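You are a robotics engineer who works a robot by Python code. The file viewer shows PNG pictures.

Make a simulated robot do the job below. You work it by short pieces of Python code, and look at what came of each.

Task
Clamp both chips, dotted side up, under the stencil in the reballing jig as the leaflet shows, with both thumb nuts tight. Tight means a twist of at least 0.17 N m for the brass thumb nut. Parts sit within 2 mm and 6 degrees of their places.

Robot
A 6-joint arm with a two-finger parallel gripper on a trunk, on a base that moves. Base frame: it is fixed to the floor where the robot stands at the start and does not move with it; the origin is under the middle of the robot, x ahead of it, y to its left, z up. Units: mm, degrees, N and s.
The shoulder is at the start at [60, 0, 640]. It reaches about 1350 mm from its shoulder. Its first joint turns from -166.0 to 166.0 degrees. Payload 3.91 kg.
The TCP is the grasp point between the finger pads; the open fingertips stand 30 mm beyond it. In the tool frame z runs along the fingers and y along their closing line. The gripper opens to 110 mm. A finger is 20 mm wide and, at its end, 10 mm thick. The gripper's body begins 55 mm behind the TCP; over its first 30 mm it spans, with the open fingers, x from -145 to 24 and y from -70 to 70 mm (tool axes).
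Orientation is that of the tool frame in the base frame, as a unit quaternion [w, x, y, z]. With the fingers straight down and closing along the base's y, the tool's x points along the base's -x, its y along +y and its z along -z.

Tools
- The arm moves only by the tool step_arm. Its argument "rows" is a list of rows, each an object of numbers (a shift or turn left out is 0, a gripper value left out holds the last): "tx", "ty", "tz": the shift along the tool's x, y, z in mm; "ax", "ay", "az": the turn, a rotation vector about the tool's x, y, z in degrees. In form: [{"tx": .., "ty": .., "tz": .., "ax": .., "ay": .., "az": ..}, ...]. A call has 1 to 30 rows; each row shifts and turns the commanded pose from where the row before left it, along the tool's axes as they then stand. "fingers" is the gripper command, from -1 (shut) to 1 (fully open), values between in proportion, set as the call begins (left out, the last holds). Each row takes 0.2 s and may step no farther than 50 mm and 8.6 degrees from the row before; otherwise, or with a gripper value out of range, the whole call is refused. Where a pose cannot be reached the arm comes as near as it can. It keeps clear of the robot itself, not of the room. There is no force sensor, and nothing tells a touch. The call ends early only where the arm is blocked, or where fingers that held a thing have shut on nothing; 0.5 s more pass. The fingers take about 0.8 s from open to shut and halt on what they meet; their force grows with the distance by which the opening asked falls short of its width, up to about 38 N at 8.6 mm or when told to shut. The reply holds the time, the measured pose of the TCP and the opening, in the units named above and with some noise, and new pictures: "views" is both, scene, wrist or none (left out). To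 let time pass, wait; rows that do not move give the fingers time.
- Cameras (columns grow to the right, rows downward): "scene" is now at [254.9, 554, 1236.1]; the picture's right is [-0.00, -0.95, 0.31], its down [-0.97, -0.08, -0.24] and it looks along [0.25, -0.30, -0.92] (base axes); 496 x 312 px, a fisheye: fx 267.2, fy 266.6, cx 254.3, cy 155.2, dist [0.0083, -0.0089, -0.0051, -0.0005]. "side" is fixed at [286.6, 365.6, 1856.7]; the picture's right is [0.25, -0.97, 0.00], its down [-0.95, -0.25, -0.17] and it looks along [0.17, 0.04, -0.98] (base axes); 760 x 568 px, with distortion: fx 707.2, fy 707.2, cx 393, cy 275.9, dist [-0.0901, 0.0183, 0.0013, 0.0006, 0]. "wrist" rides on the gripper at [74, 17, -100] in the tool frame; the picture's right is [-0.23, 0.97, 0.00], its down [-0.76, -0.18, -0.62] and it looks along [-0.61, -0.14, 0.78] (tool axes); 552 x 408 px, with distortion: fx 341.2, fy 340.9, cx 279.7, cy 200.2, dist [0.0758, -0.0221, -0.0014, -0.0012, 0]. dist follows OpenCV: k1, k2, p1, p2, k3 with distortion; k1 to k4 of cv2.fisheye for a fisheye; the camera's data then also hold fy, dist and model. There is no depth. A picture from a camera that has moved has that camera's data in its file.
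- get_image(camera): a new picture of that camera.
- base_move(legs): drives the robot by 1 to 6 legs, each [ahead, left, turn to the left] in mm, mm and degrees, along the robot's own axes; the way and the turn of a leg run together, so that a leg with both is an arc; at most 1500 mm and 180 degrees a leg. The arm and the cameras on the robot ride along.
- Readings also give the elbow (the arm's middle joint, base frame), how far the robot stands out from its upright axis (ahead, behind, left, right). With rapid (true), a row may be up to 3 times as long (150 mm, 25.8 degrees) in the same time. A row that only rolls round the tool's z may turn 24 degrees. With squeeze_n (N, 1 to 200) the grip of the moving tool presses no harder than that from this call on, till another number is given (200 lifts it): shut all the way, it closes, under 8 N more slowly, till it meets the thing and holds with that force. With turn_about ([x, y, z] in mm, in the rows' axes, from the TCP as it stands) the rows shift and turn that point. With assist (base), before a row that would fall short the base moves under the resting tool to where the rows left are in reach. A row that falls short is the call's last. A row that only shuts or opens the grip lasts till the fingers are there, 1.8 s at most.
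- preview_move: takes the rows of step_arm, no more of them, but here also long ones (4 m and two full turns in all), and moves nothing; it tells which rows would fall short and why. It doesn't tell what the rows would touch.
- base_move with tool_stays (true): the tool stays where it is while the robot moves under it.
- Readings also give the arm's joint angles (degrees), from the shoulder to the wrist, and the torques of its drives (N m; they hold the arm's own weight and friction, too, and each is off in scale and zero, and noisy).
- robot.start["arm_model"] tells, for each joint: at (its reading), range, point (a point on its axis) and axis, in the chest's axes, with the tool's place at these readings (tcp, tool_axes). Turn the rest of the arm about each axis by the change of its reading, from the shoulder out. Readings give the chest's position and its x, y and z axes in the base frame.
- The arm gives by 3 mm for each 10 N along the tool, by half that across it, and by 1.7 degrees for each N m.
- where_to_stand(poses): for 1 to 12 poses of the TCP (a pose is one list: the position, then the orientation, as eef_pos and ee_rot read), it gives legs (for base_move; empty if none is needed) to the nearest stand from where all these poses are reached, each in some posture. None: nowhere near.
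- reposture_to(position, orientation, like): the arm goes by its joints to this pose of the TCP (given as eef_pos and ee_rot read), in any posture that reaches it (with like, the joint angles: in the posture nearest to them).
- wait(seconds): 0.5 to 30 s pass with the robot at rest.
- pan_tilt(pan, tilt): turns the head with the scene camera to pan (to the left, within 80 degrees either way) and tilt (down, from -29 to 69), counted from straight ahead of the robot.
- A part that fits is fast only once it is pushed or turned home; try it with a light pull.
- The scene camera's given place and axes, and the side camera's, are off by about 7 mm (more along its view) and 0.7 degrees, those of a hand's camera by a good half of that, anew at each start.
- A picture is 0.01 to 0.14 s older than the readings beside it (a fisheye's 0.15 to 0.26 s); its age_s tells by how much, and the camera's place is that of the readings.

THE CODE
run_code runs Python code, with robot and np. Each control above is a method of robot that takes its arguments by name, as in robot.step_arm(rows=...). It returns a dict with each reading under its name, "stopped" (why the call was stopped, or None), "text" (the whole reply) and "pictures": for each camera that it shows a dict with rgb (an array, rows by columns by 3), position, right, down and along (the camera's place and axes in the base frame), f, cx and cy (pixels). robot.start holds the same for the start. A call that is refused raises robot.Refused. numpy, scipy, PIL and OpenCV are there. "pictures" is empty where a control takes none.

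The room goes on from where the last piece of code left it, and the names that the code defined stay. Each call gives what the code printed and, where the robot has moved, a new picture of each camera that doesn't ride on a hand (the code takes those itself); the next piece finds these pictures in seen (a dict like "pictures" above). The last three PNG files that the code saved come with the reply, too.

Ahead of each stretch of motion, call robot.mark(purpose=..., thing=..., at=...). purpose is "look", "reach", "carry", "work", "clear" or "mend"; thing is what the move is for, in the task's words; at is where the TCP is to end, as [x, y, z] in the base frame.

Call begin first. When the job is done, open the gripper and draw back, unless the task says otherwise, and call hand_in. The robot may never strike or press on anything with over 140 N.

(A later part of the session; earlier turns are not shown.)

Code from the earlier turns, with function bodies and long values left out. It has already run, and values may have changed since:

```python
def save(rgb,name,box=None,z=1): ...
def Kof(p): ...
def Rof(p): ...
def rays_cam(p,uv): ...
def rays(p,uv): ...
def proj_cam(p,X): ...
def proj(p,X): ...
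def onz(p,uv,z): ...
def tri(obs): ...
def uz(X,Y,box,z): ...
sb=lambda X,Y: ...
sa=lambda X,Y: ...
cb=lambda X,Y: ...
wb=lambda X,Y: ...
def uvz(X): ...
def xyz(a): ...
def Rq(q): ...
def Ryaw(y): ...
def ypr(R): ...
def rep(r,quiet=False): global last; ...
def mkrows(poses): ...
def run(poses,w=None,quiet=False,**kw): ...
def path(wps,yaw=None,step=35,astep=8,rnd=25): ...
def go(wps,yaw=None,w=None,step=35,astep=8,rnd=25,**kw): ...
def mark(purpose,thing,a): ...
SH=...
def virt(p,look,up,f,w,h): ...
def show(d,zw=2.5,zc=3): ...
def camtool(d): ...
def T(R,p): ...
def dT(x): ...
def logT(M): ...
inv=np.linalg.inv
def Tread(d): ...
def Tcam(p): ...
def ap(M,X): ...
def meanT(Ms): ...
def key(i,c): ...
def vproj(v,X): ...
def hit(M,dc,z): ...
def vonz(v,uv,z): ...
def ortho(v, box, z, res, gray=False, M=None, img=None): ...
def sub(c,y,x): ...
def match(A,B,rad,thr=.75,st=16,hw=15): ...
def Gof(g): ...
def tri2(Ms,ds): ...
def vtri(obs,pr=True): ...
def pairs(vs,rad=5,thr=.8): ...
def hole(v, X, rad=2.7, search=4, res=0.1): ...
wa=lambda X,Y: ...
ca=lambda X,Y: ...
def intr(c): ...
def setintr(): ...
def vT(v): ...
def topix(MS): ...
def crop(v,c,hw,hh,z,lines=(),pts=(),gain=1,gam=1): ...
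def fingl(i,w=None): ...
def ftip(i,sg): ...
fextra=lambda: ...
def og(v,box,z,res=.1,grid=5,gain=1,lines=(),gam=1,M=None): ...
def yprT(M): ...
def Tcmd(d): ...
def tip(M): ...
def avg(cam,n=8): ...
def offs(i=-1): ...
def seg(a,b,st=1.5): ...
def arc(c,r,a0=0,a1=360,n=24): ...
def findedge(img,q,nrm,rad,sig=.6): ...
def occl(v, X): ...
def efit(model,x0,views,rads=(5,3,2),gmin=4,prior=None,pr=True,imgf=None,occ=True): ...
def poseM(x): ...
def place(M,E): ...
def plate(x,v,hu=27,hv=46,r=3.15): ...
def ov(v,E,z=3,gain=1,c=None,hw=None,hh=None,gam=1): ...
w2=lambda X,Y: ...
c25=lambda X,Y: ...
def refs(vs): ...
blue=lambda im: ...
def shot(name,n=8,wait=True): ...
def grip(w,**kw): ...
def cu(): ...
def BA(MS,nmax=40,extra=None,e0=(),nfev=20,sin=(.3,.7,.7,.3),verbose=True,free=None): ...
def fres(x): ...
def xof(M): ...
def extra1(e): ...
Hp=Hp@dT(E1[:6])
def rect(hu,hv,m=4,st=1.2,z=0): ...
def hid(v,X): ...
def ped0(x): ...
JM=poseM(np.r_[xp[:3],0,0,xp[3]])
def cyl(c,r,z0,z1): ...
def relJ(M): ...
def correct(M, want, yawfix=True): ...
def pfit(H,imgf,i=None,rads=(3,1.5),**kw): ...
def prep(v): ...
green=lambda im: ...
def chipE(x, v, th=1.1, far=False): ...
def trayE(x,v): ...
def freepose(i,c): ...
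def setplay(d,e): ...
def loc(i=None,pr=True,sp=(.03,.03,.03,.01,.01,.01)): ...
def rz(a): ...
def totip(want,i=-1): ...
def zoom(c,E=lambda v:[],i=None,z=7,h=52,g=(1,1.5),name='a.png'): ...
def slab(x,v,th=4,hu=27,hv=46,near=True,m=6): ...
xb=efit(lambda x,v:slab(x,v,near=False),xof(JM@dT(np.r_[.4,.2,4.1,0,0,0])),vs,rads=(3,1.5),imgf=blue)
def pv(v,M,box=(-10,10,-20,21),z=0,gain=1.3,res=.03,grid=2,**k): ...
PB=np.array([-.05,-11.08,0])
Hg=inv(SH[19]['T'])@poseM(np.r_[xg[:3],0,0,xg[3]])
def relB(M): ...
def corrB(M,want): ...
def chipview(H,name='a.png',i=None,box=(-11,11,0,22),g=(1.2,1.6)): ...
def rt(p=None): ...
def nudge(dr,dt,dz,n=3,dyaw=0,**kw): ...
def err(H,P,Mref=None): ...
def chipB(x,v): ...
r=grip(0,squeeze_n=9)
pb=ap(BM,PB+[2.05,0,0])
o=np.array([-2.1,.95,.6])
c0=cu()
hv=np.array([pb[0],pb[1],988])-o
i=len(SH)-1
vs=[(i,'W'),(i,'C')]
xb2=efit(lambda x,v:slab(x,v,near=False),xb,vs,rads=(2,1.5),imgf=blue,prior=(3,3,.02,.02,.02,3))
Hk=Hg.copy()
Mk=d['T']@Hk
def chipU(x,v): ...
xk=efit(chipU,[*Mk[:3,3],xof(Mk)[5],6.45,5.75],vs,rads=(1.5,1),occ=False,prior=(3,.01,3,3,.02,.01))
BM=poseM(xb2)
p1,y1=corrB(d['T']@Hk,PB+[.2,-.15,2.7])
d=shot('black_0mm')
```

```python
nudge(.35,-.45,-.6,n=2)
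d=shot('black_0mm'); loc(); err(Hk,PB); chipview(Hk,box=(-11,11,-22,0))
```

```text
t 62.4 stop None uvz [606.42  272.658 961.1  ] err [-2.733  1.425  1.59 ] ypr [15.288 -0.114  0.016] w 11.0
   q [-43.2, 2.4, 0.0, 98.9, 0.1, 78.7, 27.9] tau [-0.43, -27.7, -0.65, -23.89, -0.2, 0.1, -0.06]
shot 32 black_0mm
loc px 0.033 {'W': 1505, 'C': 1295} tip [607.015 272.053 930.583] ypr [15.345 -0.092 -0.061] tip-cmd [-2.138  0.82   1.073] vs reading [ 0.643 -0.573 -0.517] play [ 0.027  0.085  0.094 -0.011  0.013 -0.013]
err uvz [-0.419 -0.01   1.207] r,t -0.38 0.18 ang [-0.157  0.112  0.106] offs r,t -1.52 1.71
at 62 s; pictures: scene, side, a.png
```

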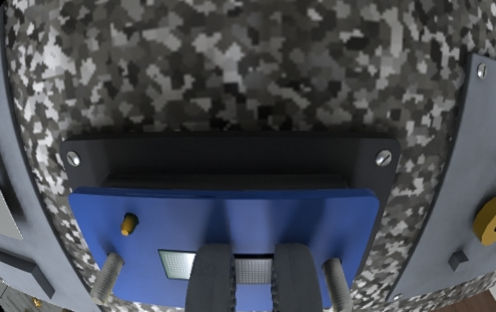

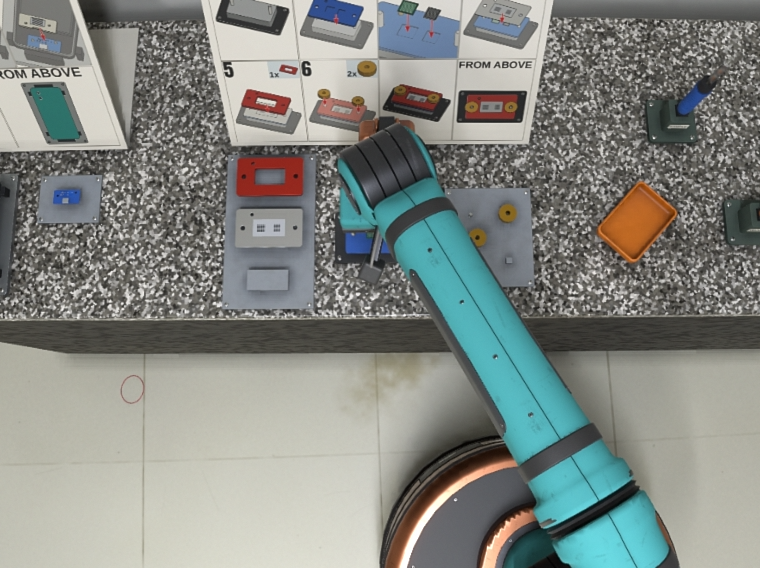

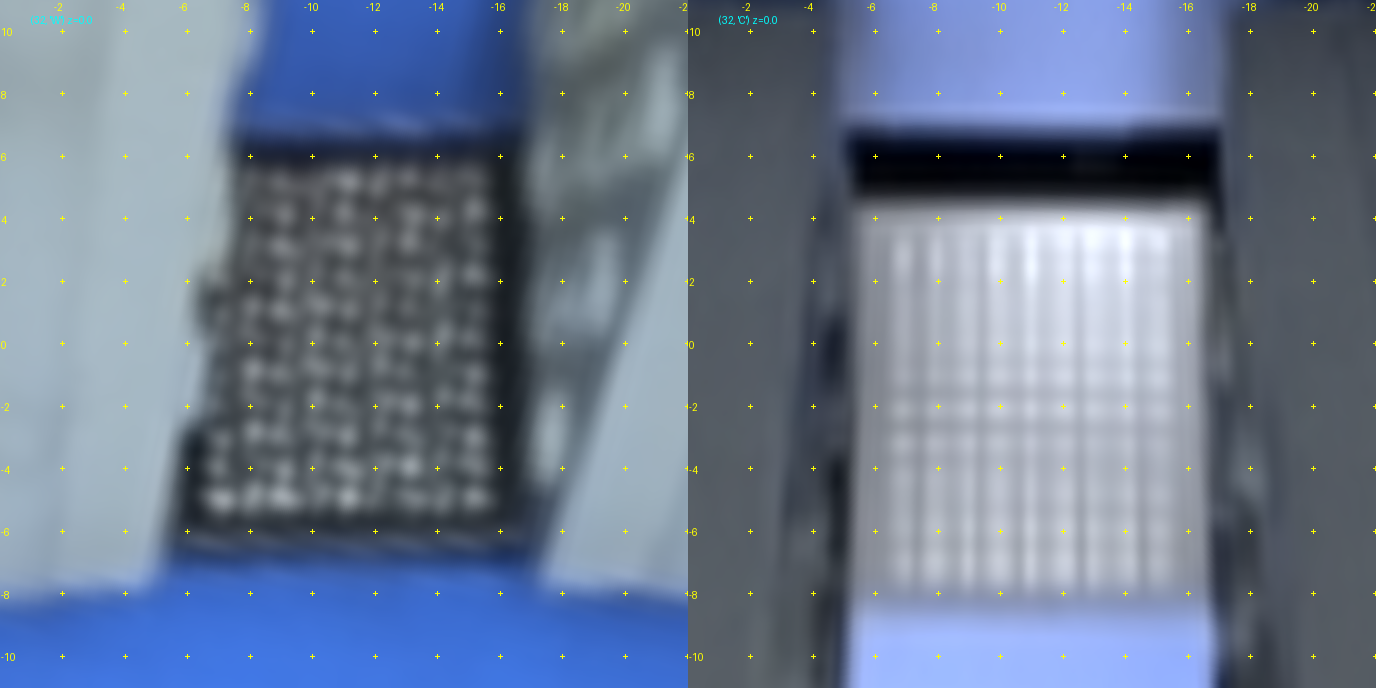

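```python
nudge(.22,-.12,.3,n=1)
d=shot('black_0mm'); loc(); err(Hk,PB); chipview(Hk,box=(-11,11,-22,0))
```

```text
t 63.3 stop None uvz [606.629 272.289 961.1  ] err [-2.774  1.06   1.29 ] ypr [15.288 -0.114  0.016] w 11.0
   q [-43.2, 2.4, 0.0, 98.9, 0.1, 78.7, 27.9] tau [-0.45, -27.98, -0.97, -23.43, -0.13, 0.06, -0.12]
shot 33 black_0mm
loc px 0.035 {'W': 1511, 'C': 1315} tip [607.207 271.719 930.586] ypr [15.343 -0.109 -0.055] tip-cmd [-2.197  0.491  0.776] vs reading [ 0.635 -0.541 -0.514] play [ 0.031  0.088  0.091 -0.01   0.013 -0.015]
err uvz [-0.228 -0.344  1.21 ] r,t -0.36 -0.20 ang [-0.152  0.129  0.104] offs r,t -1.72 1.45
at 63 s; pictures: scene, side, a.png
```

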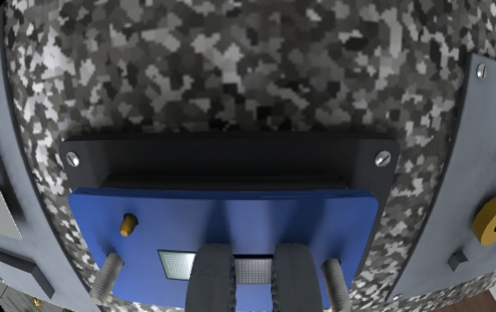

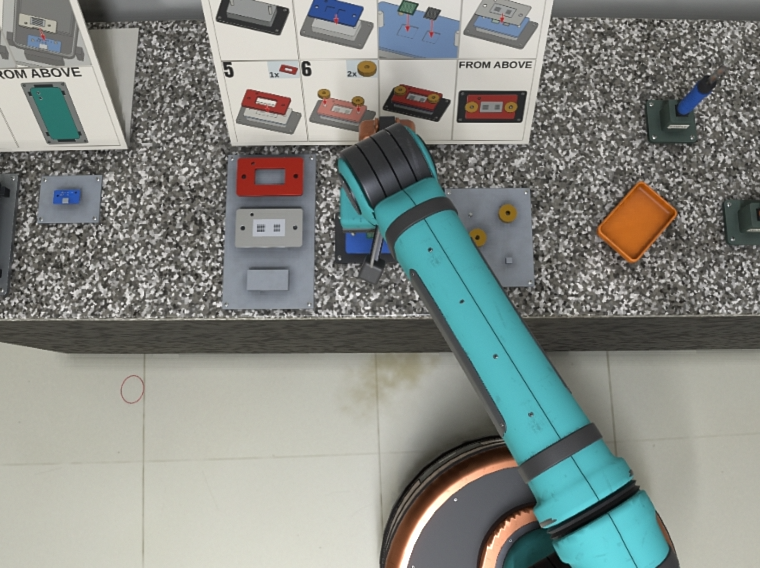

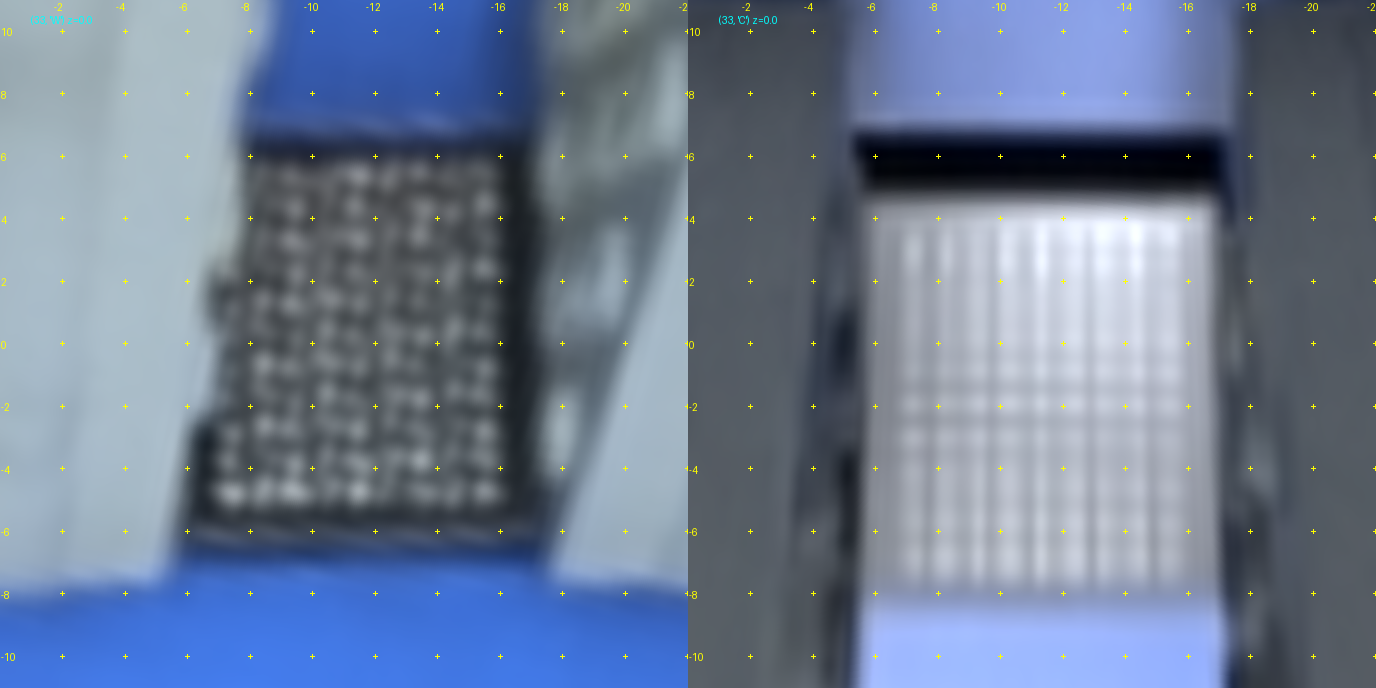

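```python
def bfit(i):
    x=efit(lambda x,v:slab(x,v,near=False),xb2,[(i,'W'),(i,'C')],rads=(2.5,1.5),imgf=blue,prior=(3,3,.005,.01,.01,3),pr=False); M=poseM(x)
    print(i,'plate moved',x-xb2,'chip rel',xof(inv(M)@SH[i]['T']@Hk)-np.r_[PB,0,0,0])
for i in (29,30,31,32,33): bfit(i)
```

```text
29 plate moved [ 0.037 -0.06   0.001 -0.002 -0.    -0.009] chip rel [ 1.823 -0.173 28.189 -0.107  0.096 -0.384]
30 plate moved [-0.032 -0.071 -0.071 -0.001 -0.    -0.079] chip rel [-0.96   0.041  4.123 -0.142  0.135  0.187]
31 plate moved [-0.047 -0.066 -0.055 -0.003 -0.    -0.077] chip rel [-0.543  0.421  1.931 -0.143  0.142  0.184]
32 plate moved [-0.046 -0.071 -0.076 -0.003  0.    -0.105] chip rel [-0.353  0.058  1.283 -0.155  0.111  0.211]
33 plate moved [-0.064 -0.161 -0.05  -0.002  0.    -0.075] chip rel [-0.148 -0.184  1.259 -0.15   0.129  0.179]
at 63 s; pictures: none, as the robot has not moved
```

```python
mark('clear','black chip',cu()+[0,0,35])
grip(15)
d=shot('black_rel'); loc(); chipview(Hk,box=(-11,11,-22,0)); zoom(ap(BM,PB),name='b.png')
```

```text
t 64.1 stop None uvz [606.789 272.867 961.1  ] err [-2.614  1.638  1.29 ] ypr [15.288 -0.243 -0.082] w 14.8
   q [-43.2, 2.5, 0.0, 98.8, 0.1, 78.8, 27.9] tau [0.65, -28.71, -0.72, -23.74, -0.17, -0.03, -0.11]
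t 64.6 stop None uvz [606.832 272.647 961.1  ] err [-2.571  1.419  1.29 ] ypr [15.288 -0.243 -0.082] w 14.8
   q [-43.2, 2.5, 0.0, 98.8, 0.1, 78.8, 27.9] tau [-0.13, -28.64, -0.77, -24.01, -0.09, -0.05, -0.06]
shot 34 black_rel
loc px 0.034 {'W': 1551, 'C': 1299} tip [607.393 272.057 930.594] ypr [15.346 -0.176 -0.081] tip-cmd [-2.01   0.829  0.784] vs reading [ 0.653 -0.547 -0.506] play [ 0.03   0.069  0.09  -0.016  0.015 -0.012]
at 65 s; pictures: scene, side, a.png, b.png
```

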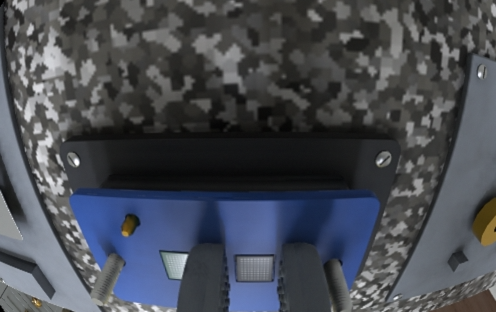

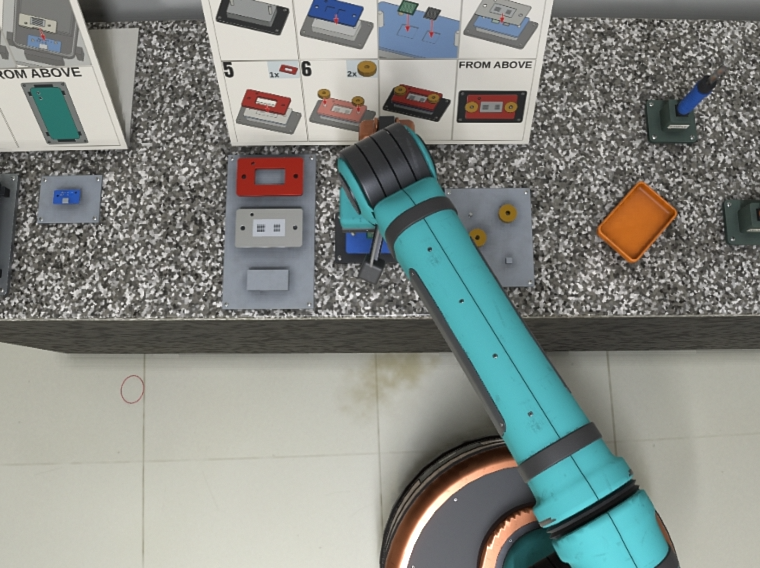

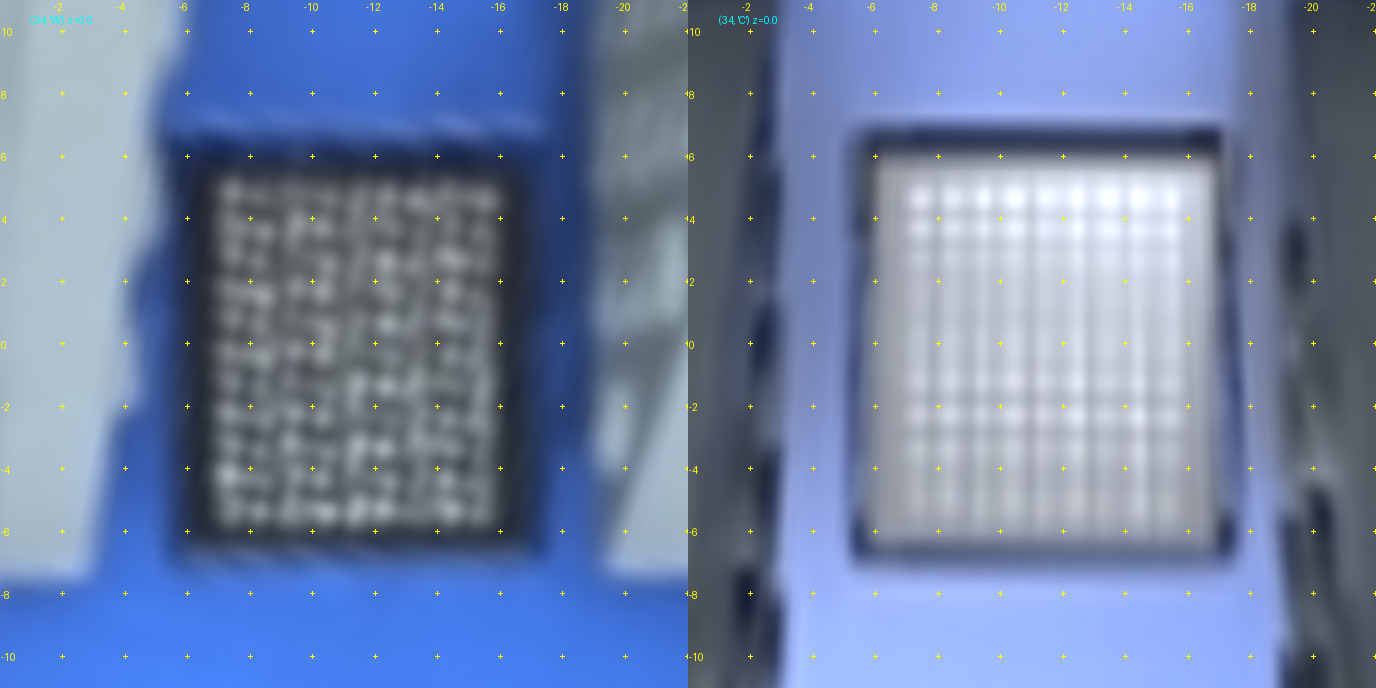

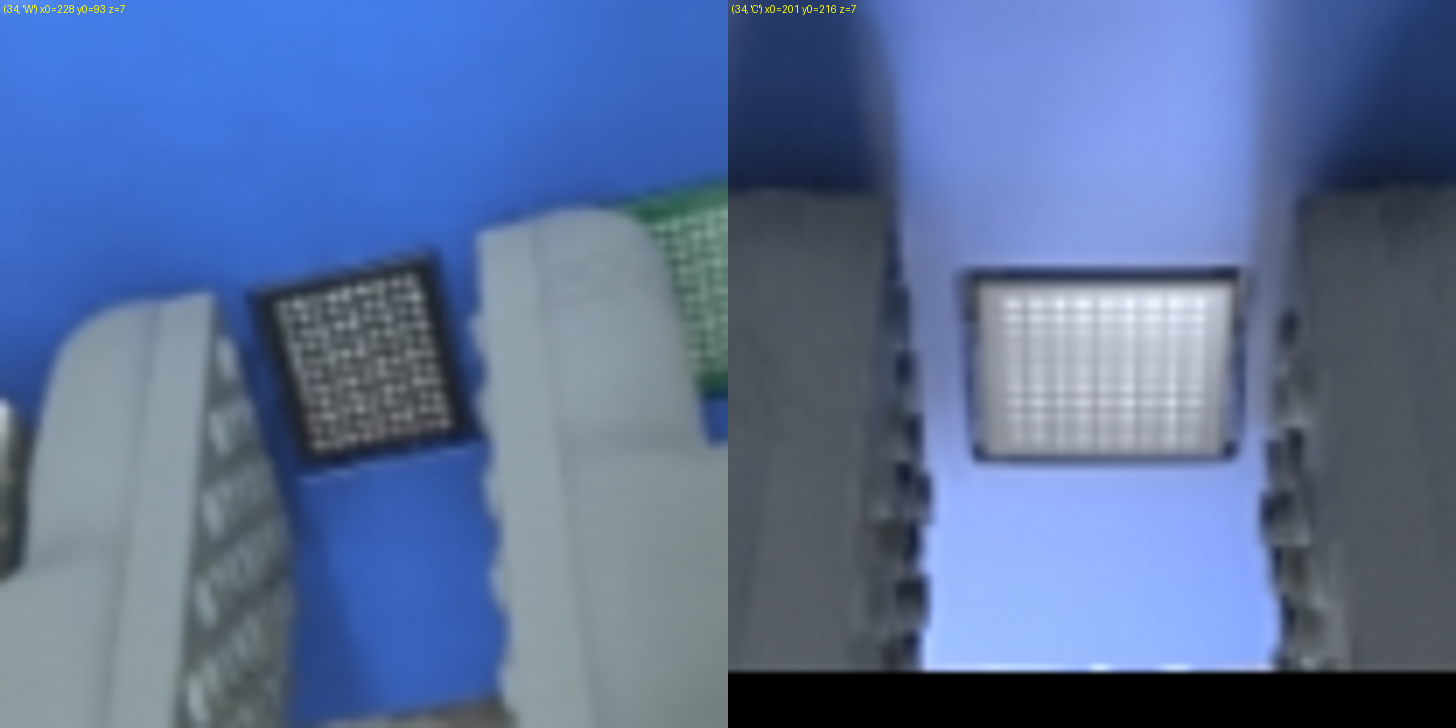

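```python
xs=efit(lambda x,v:plate(x,v,*x[6:]),[617.9,435,917.3,0,0,-.5,27,46,3.1],[(5,'W'),(5,'C'),(4,'W'),(4,'C')],rads=(3,2,1.5))
red=lambda im: im[...,0]-(im[...,1]+im[...,2])/2
xr=efit(lambda x,v:slab(x[:6],v,th=x[6]),[690,435,923.3,0,0,-.5,6],[(3,'W'),(3,'C'),(4,'W'),(4,'C'),(19,'W'),(19,'C'),(8,'C')],rads=(4,2,1.5),imgf=red)
go([cu()+[0,0,34]],step=17,quiet=True)
d=shot('chips_in'); loc(); i=len(SH)-1
save(np.vstack([pv((i,c),BM,gain=1.0) for c in 'WC']),'c.png')
o=np.array([-2.0,.8,.8]); st=np.r_[xs[:2],0]; mark('reach','stencil',st+[0,0,945.6])
go([cu()+[3,40,22],st+[0,0,1005]-o,st+[0,0,960]-o],yaw=-74.5+xs[5],w=62,step=25,rnd=30)
d=shot('st_hover'); loc(); print(tip(d['T'])-st); show(d,2,2.5)
```

```text
fit [618.038 434.942 917.536   0.073   0.022  -0.404  27.17   46.015   2.986] n [91, 144, 116, 162] mad px 0.069
  fit [690.252 434.5   922.806   0.026  -0.054  -0.448   5.591] n [74, 160, 59, 160, 94, 44, 91] mad px 0.076
t 66.3 stop None uvz [607.694 271.267 994.3  ] err [-1.709  0.038  0.49 ] ypr [15.288 -0.243 -0.082] w 14.8
   q [-43.1, 2.2, 0.0, 95.6, 0.1, 82.3, 27.8] tau [-0.23, -29.0, -1.04, -24.7, -0.06, -0.02, -0.08]
shot 35 chips_in
loc px 0.034 {'W': 2083, 'C': 2055} tip [608.041 271.616 964.006] ypr [15.347 -0.182 -0.085] tip-cmd [-1.363  0.387  0.196] vs reading [ 0.441  0.394 -0.294] play [ 0.038 -0.011  0.055 -0.018  0.026 -0.018]
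t 69.4 stop None uvz [618.904 435.546 959.9  ] err [-1.134  1.403  0.7  ] ypr [-75.137  -0.343  -0.115] w 62.0
   q [-54.4, 12.1, 0.0, 87.2, 0.0, 80.8, 129.5] tau [-0.76, -39.83, -1.1, -25.14, -0.18, 0.23, -0.11]
t 69.9 stop None uvz [618.85  435.353 960.3  ] err [-1.188  1.211  1.1  ] ypr [-75.046  -0.344  -0.115] w 62.0
   q [-54.4, 12.1, 0.0, 87.2, 0.0, 80.8, 129.4] tau [-0.44, -39.67, -1.0, -24.88, -0.12, 0.22, -0.11]
shot 36 st_hover
loc px 0.052 {'W': 362, 'C': 47} tip [618.993 435.647 928.814] ypr [-75.019  -0.369  -0.376] tip-cmd [-1.045  1.504 -0.386] vs reading [ 0.336  0.491 -1.488] play [-0.035  0.014  0.006 -0.005 -0.005  0.   ]
[  0.955   0.704 928.814]
at 70 s; pictures: scene, side, c.png, a.png, b.png
```

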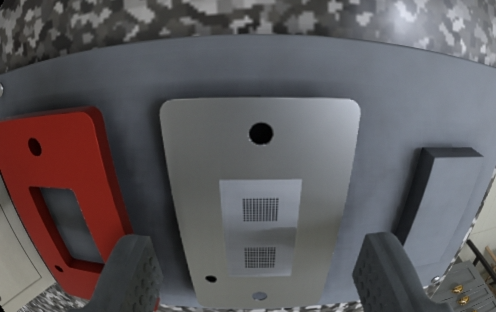

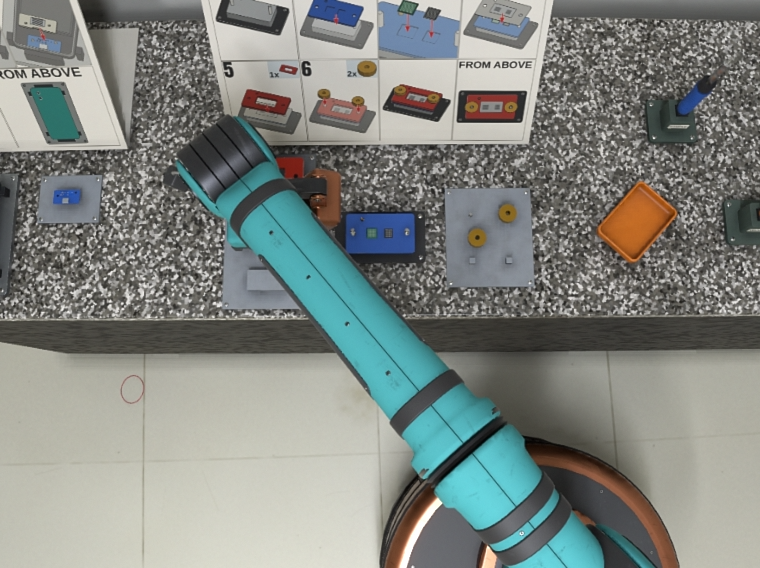

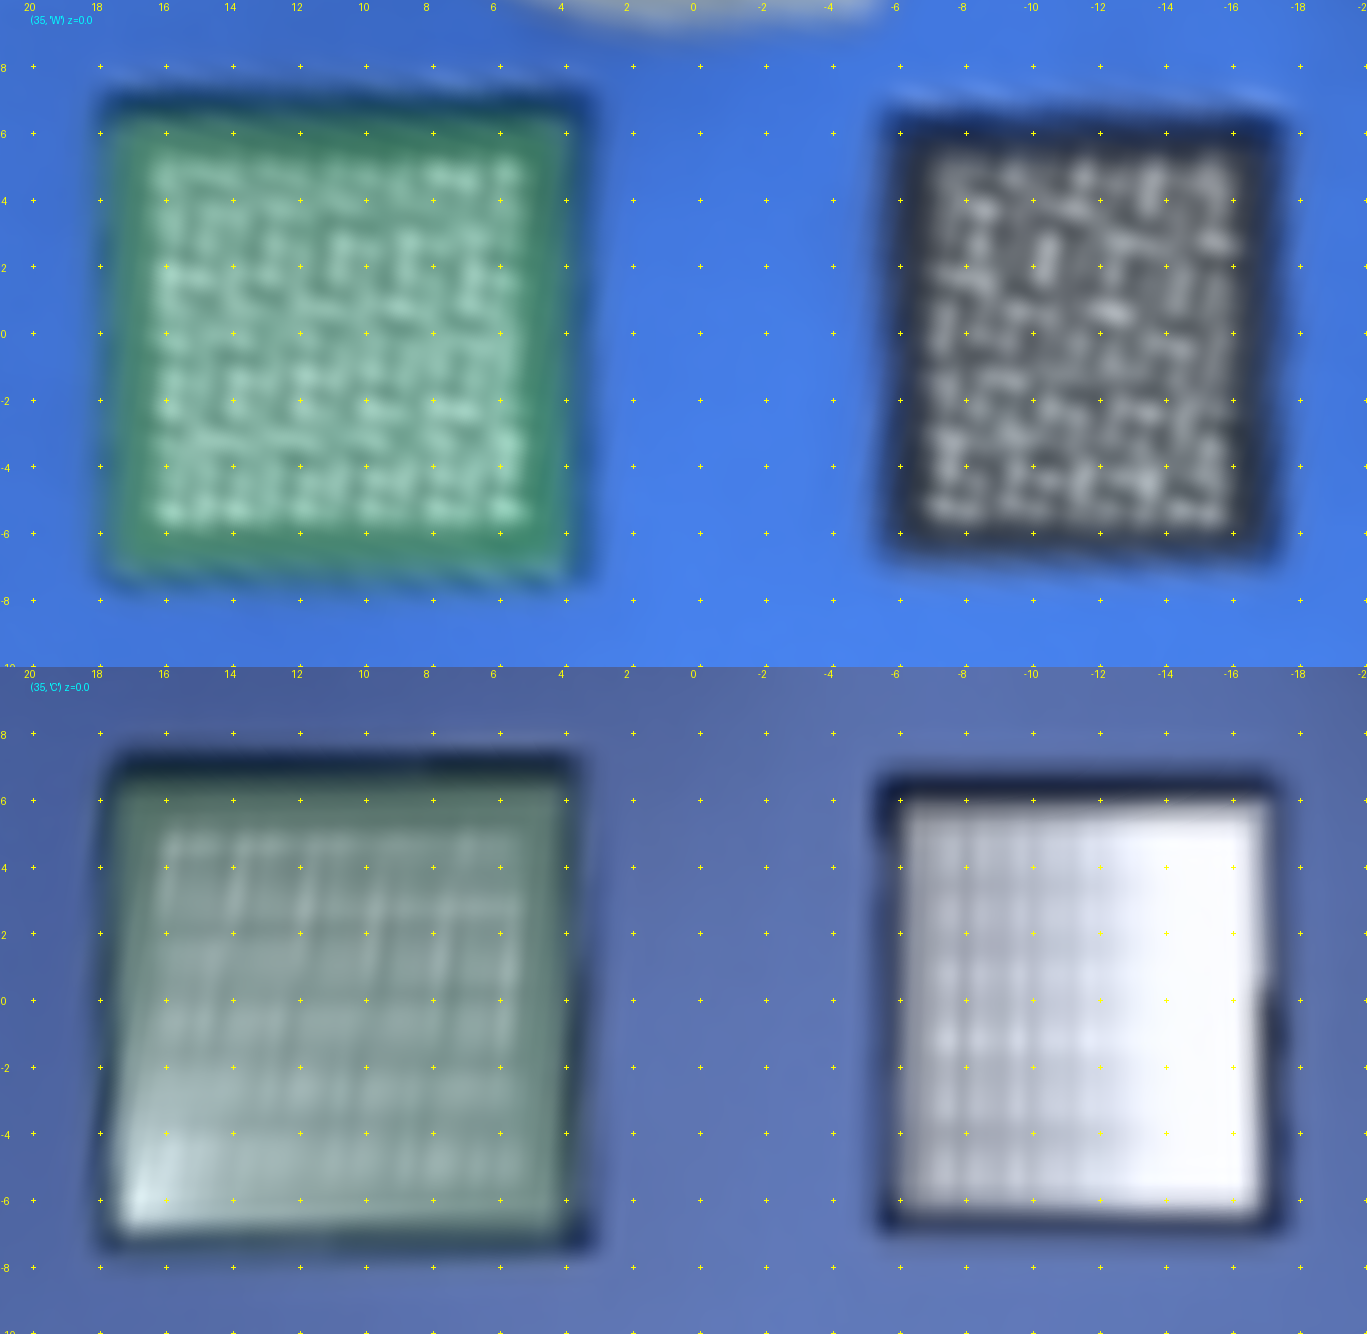

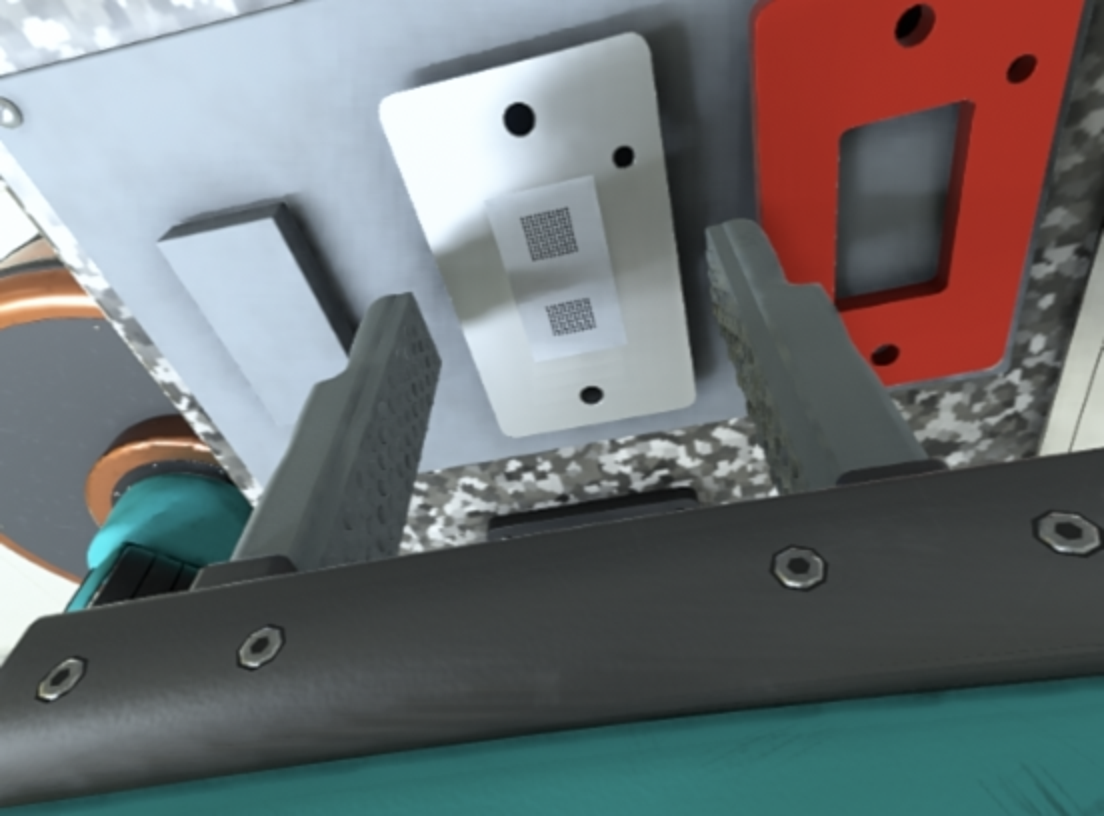

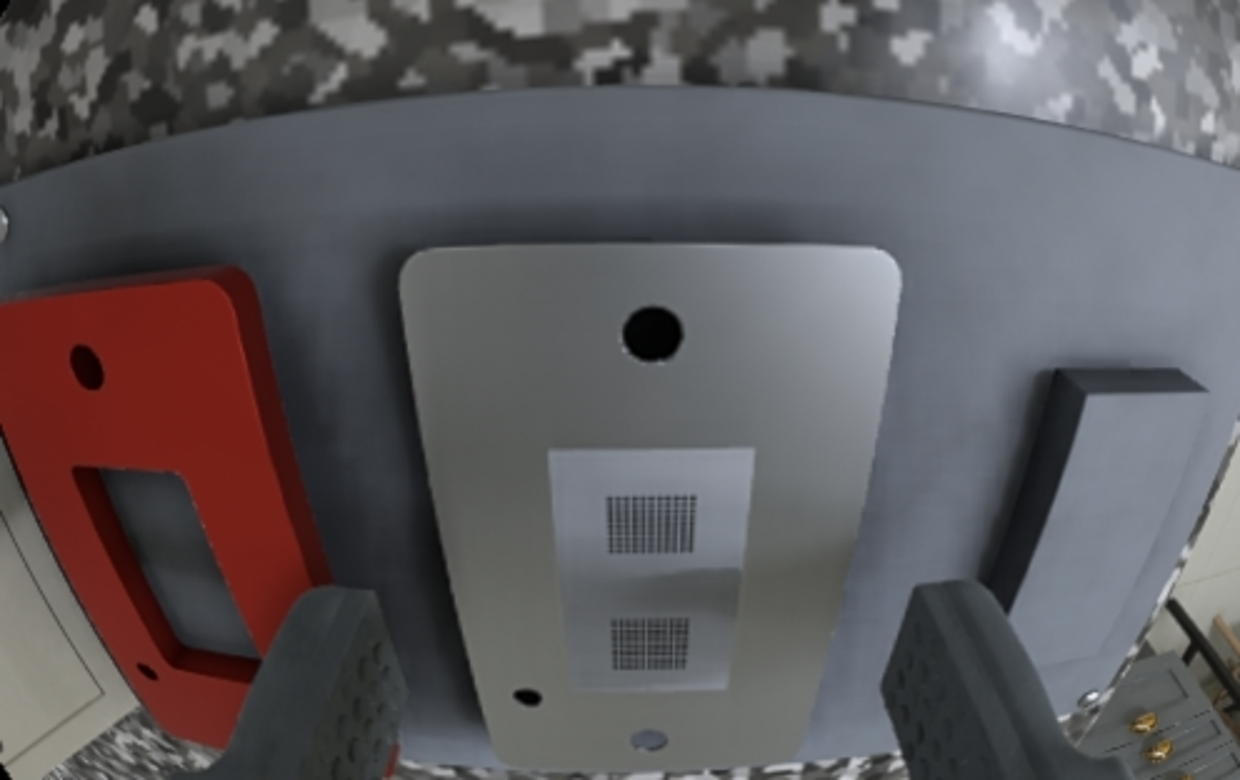

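```python
def sten(x,v):
    E=[seg([s_*27,-40,0],[s_*27,40,0]) for s_ in(-1,1)]+[seg([-21,s_*46,0],[21,s_*46,0]) for s_ in(-1,1)]+[arc([0,s_*36,0],3.1,0,360,28) for s_ in(-1,1)]
    return place(poseM(x),np.vstack(E))
def sfit(x0,i=None,rads=(4,2,1.5),model=sten,**k):
    i=len(SH)-1 if i is None else i
    x=efit(model,x0,[(i,'W'),(i,'C')],rads=rads,**k); H=inv(SH[i]['T'])@poseM(x); print('in tool',H[:3,3],'rot vs blue grip',logT(inv(Hp)@H)[3:]); return x,H
x,H=sfit(xs[:6])
p1=cu()+d['T'][:3,:3]@((H[:3,3]-[0,0,27.9])*[.7,.7,1])+[0,0,-.3]
go([p1],step=5)
d=shot('st_grip'); loc(); x,H=sfit(x)
```

```text
fit [618.211 435.161 917.483  -0.052  -0.08   -0.464] n [218, 199] mad px 0.118
in tool [-0.418 -0.706 41.338] rot vs blue grip [ 0.314 -0.432  0.029]
t 71.0 stop None uvz [617.625 433.929 945.6  ] err [-1.83   0.162  0.133] ypr [-75.046  -0.344  -0.115] w 62.0
   q [-54.3, 12.0, 0.0, 88.7, 0.0, 79.3, 129.3] tau [-1.14, -40.65, -0.96, -24.65, 0.0, 0.26, 0.01]
t 71.5 stop None uvz [617.283 433.816 945.9  ] err [-2.172  0.05   0.433] ypr [-75.046  -0.344  -0.115] w 62.0
   q [-54.4, 12.0, 0.0, 88.7, 0.0, 79.4, 129.4] tau [-0.72, -39.13, -1.11, -25.01, -0.03, 0.24, -0.09]
shot 37 st_grip
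loc px 0.036 {'W': 262} tip [617.568 434.476 914.393] ypr [-75.05   -0.383  -0.946] tip-cmd [-1.887  0.71  -1.075] vs reading [ 0.486  1.155 -1.512] play [0. 0. 0. 0. 0. 0.]
  fit [618.274 435.375 916.85   -0.59    0.147  -0.553] n [218, 140] mad px 0.102
in tool [ 0.865  0.681 27.524] rot vs blue grip [ 0.346 -0.214 -0.029]
at 71 s; pictures: scene, side
```

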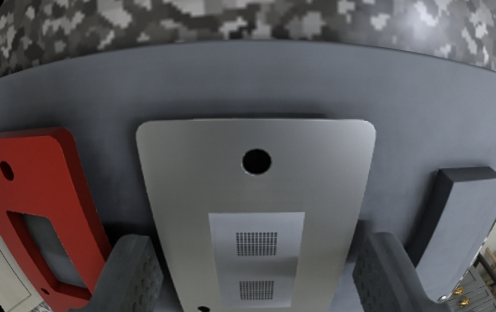

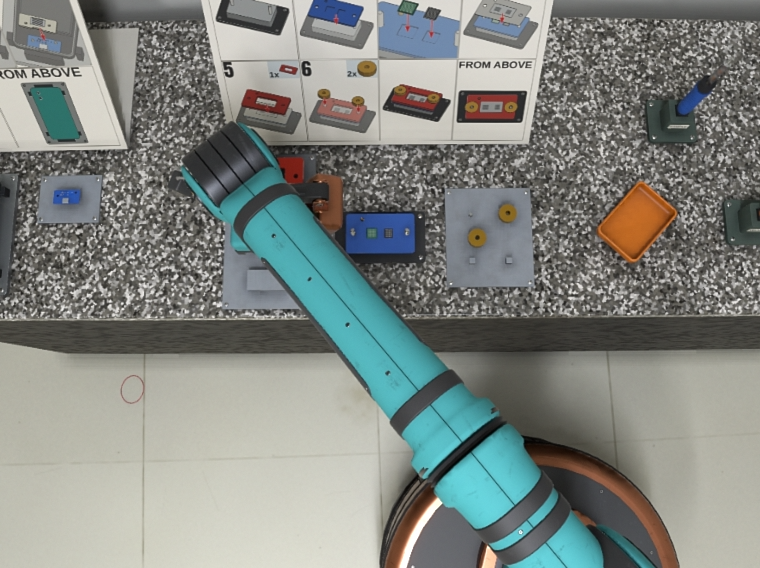

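```python
r=grip(0,squeeze_n=12); assert 52<r['grip_width']<55
Hs=H.copy(); Hs[1,3]=0
o=np.array([-2.4,.6,.7]); pj=ap(JM,[0,-Hs[0,3],0]); pj[2]=0
mark('carry','stencil',pj+[0,0,959])
c0=cu()
go([c0+[0,0,58],pj+[0,0,1008]-o,pj+[0,0,981]-o],yaw=-74.9,step=22,rnd=26)
d=shot('st_over'); loc(); x,Hs=sfit(xof(d['T']@Hs),rads=(3,2,1.5)); print(relJ(poseM(x))); show(d,2,2.5)
```

```text
t 72.4 stop None uvz [616.662 434.196 945.1  ] err [-2.793  0.43  -0.367] ypr [-74.977  -0.091  -0.069] w 53.4
   q [-54.4, 11.9, 0.0, 88.8, 0.0, 79.2, 129.4] tau [-0.94, -38.04, -0.74, -23.66, 0.01, 0.23, -0.06]
t 75.4 stop None uvz [604.536 283.454 981.8  ] err [-2.72   1.745  1.5  ] ypr [-74.977  -0.16    0.023] w 53.4
   q [-44.2, 2.5, 0.0, 96.6, 0.0, 80.9, 119.2] tau [-0.87, -29.68, -1.0, -25.01, -0.14, 0.05, -0.02]
t 75.9 stop None uvz [604.413 283.384 981.8  ] err [-2.843  1.675  1.5  ] ypr [-74.977  -0.091  -0.069] w 53.4
   q [-44.2, 2.5, 0.0, 96.6, 0.0, 80.9, 119.2] tau [-0.37, -29.13, -1.05, -25.46, -0.06, 0.26, -0.03]
shot 38 st_over
loc px 0.032 {'W': 1700, 'C': 2202} tip [604.97  282.565 951.117] ypr [-74.942  -0.213  -0.076] tip-cmd [-2.286  0.857  0.817] vs reading [ 0.668 -0.779 -0.683] play [-0.078 -0.033  0.014 -0.005  0.002 -0.001]
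  fit [605.145 283.392 953.542   0.286   0.363  -0.476] n [179, 101] mad px 0.173
in tool [ 0.825  0.159 27.573] rot vs blue grip [ 0.351  0.164 -0.059]
[ 0.28   0.221 27.687  0.286  0.363 -0.027]
at 76 s; pictures: scene, side, a.png, b.png
```

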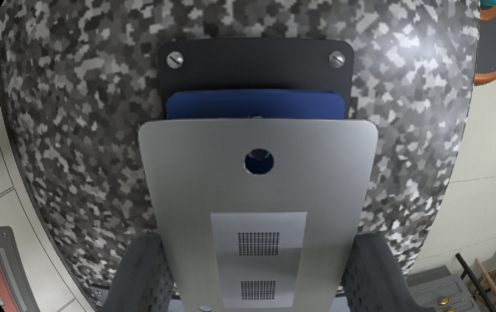

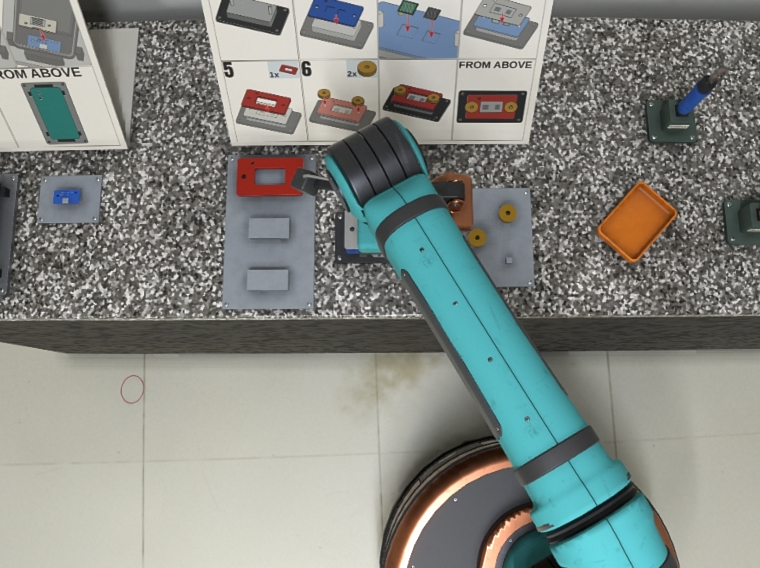

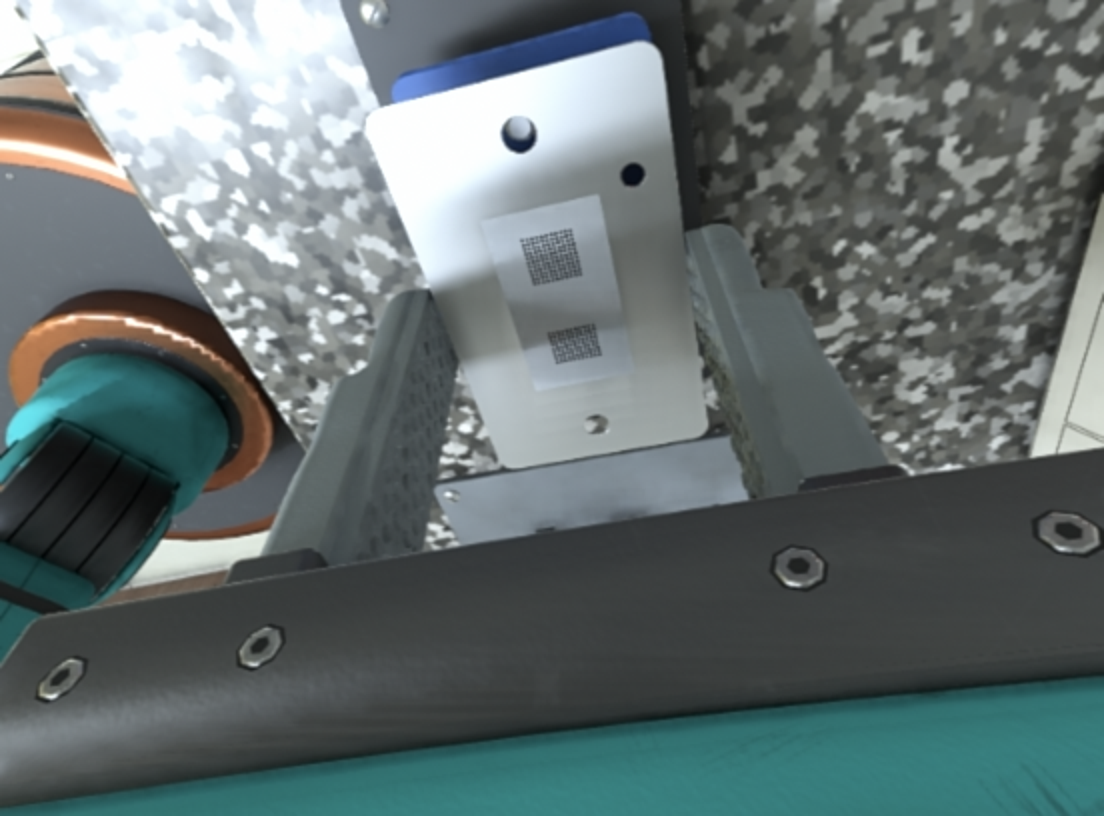

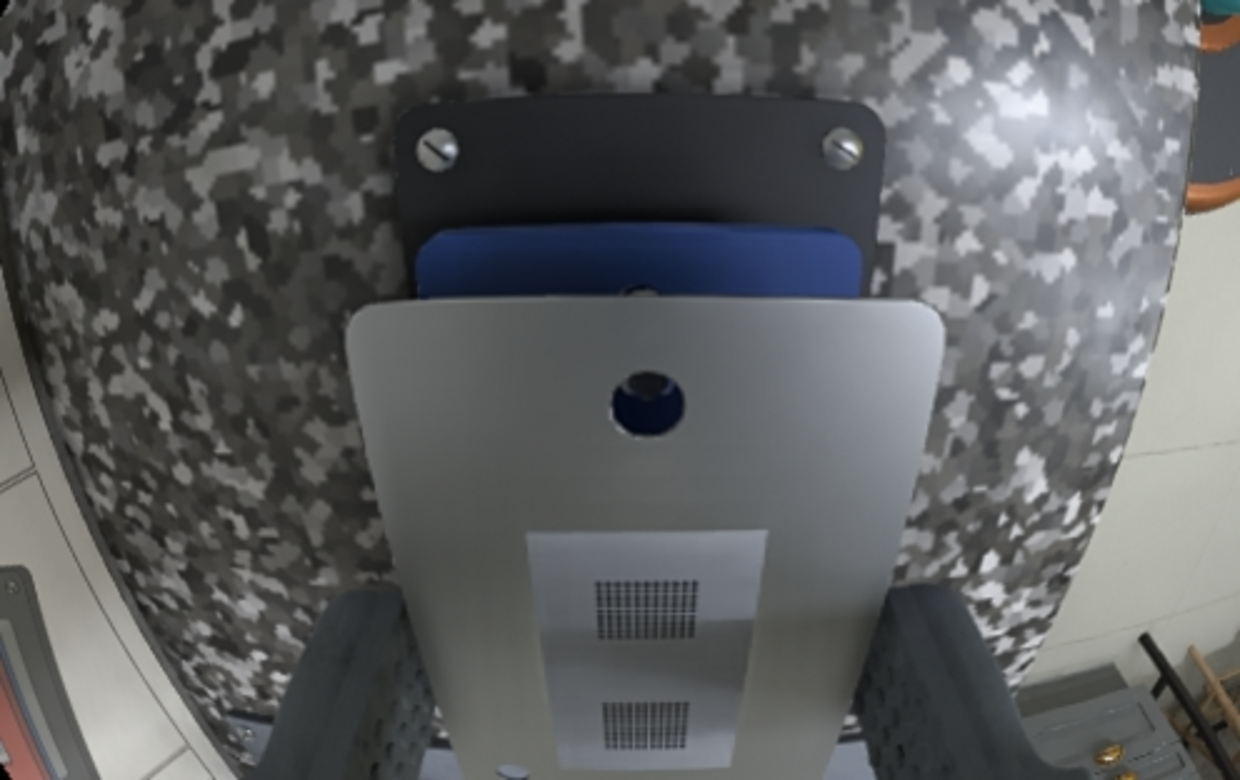

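```python
c0=cu()
go([c0+[-.15,-.15,-3],c0+[-.15,-.15,-9.5]],step=2,rnd=1)
d=shot('st_on'); loc(); x,H=sfit(xof(d['T']@Hs),rads=(3,2,1.5)); print(relJ(poseM(x))); show(d,2,2.5)
```

```text
t 77.3 stop None uvz [604.574 283.962 972.   ] err [-2.533  2.404  1.2  ] ypr [-74.977  -0.091  -0.069] w 53.4
   q [-44.2, 2.6, 0.0, 97.5, 0.0, 79.9, 119.2] tau [-1.25, -29.84, -0.68, -24.58, 0.03, 0.05, -0.04]
t 77.8 stop None uvz [604.477 283.989 972.   ] err [-2.629  2.43   1.2  ] ypr [-74.977  -0.091  -0.069] w 53.4
   q [-44.3, 2.6, 0.0, 97.6, 0.0, 79.9, 119.3] tau [-1.43, -29.15, -0.84, -25.01, 0.08, 0.04, -0.03]
shot 39 st_on
loc px 0.032 {'W': 1694, 'C': 2278} tip [604.602 282.905 941.326] ypr [-74.946  -0.202  -0.124] tip-cmd [-2.504  1.346  0.526] vs reading [ 0.231 -1.019 -0.674] play [-0.104 -0.031  0.023 -0.007  0.002 -0.002]
  fit [604.837 283.659 943.674  -0.008   0.541  -0.445] n [167, 99] mad px 0.173
in tool [ 0.751  0.22  27.65 ] rot vs blue grip [ 0.103  0.354 -0.024]
[-0.03   0.486 17.818 -0.008  0.541  0.004]
at 78 s; pictures: scene, side, a.png, b.png
```

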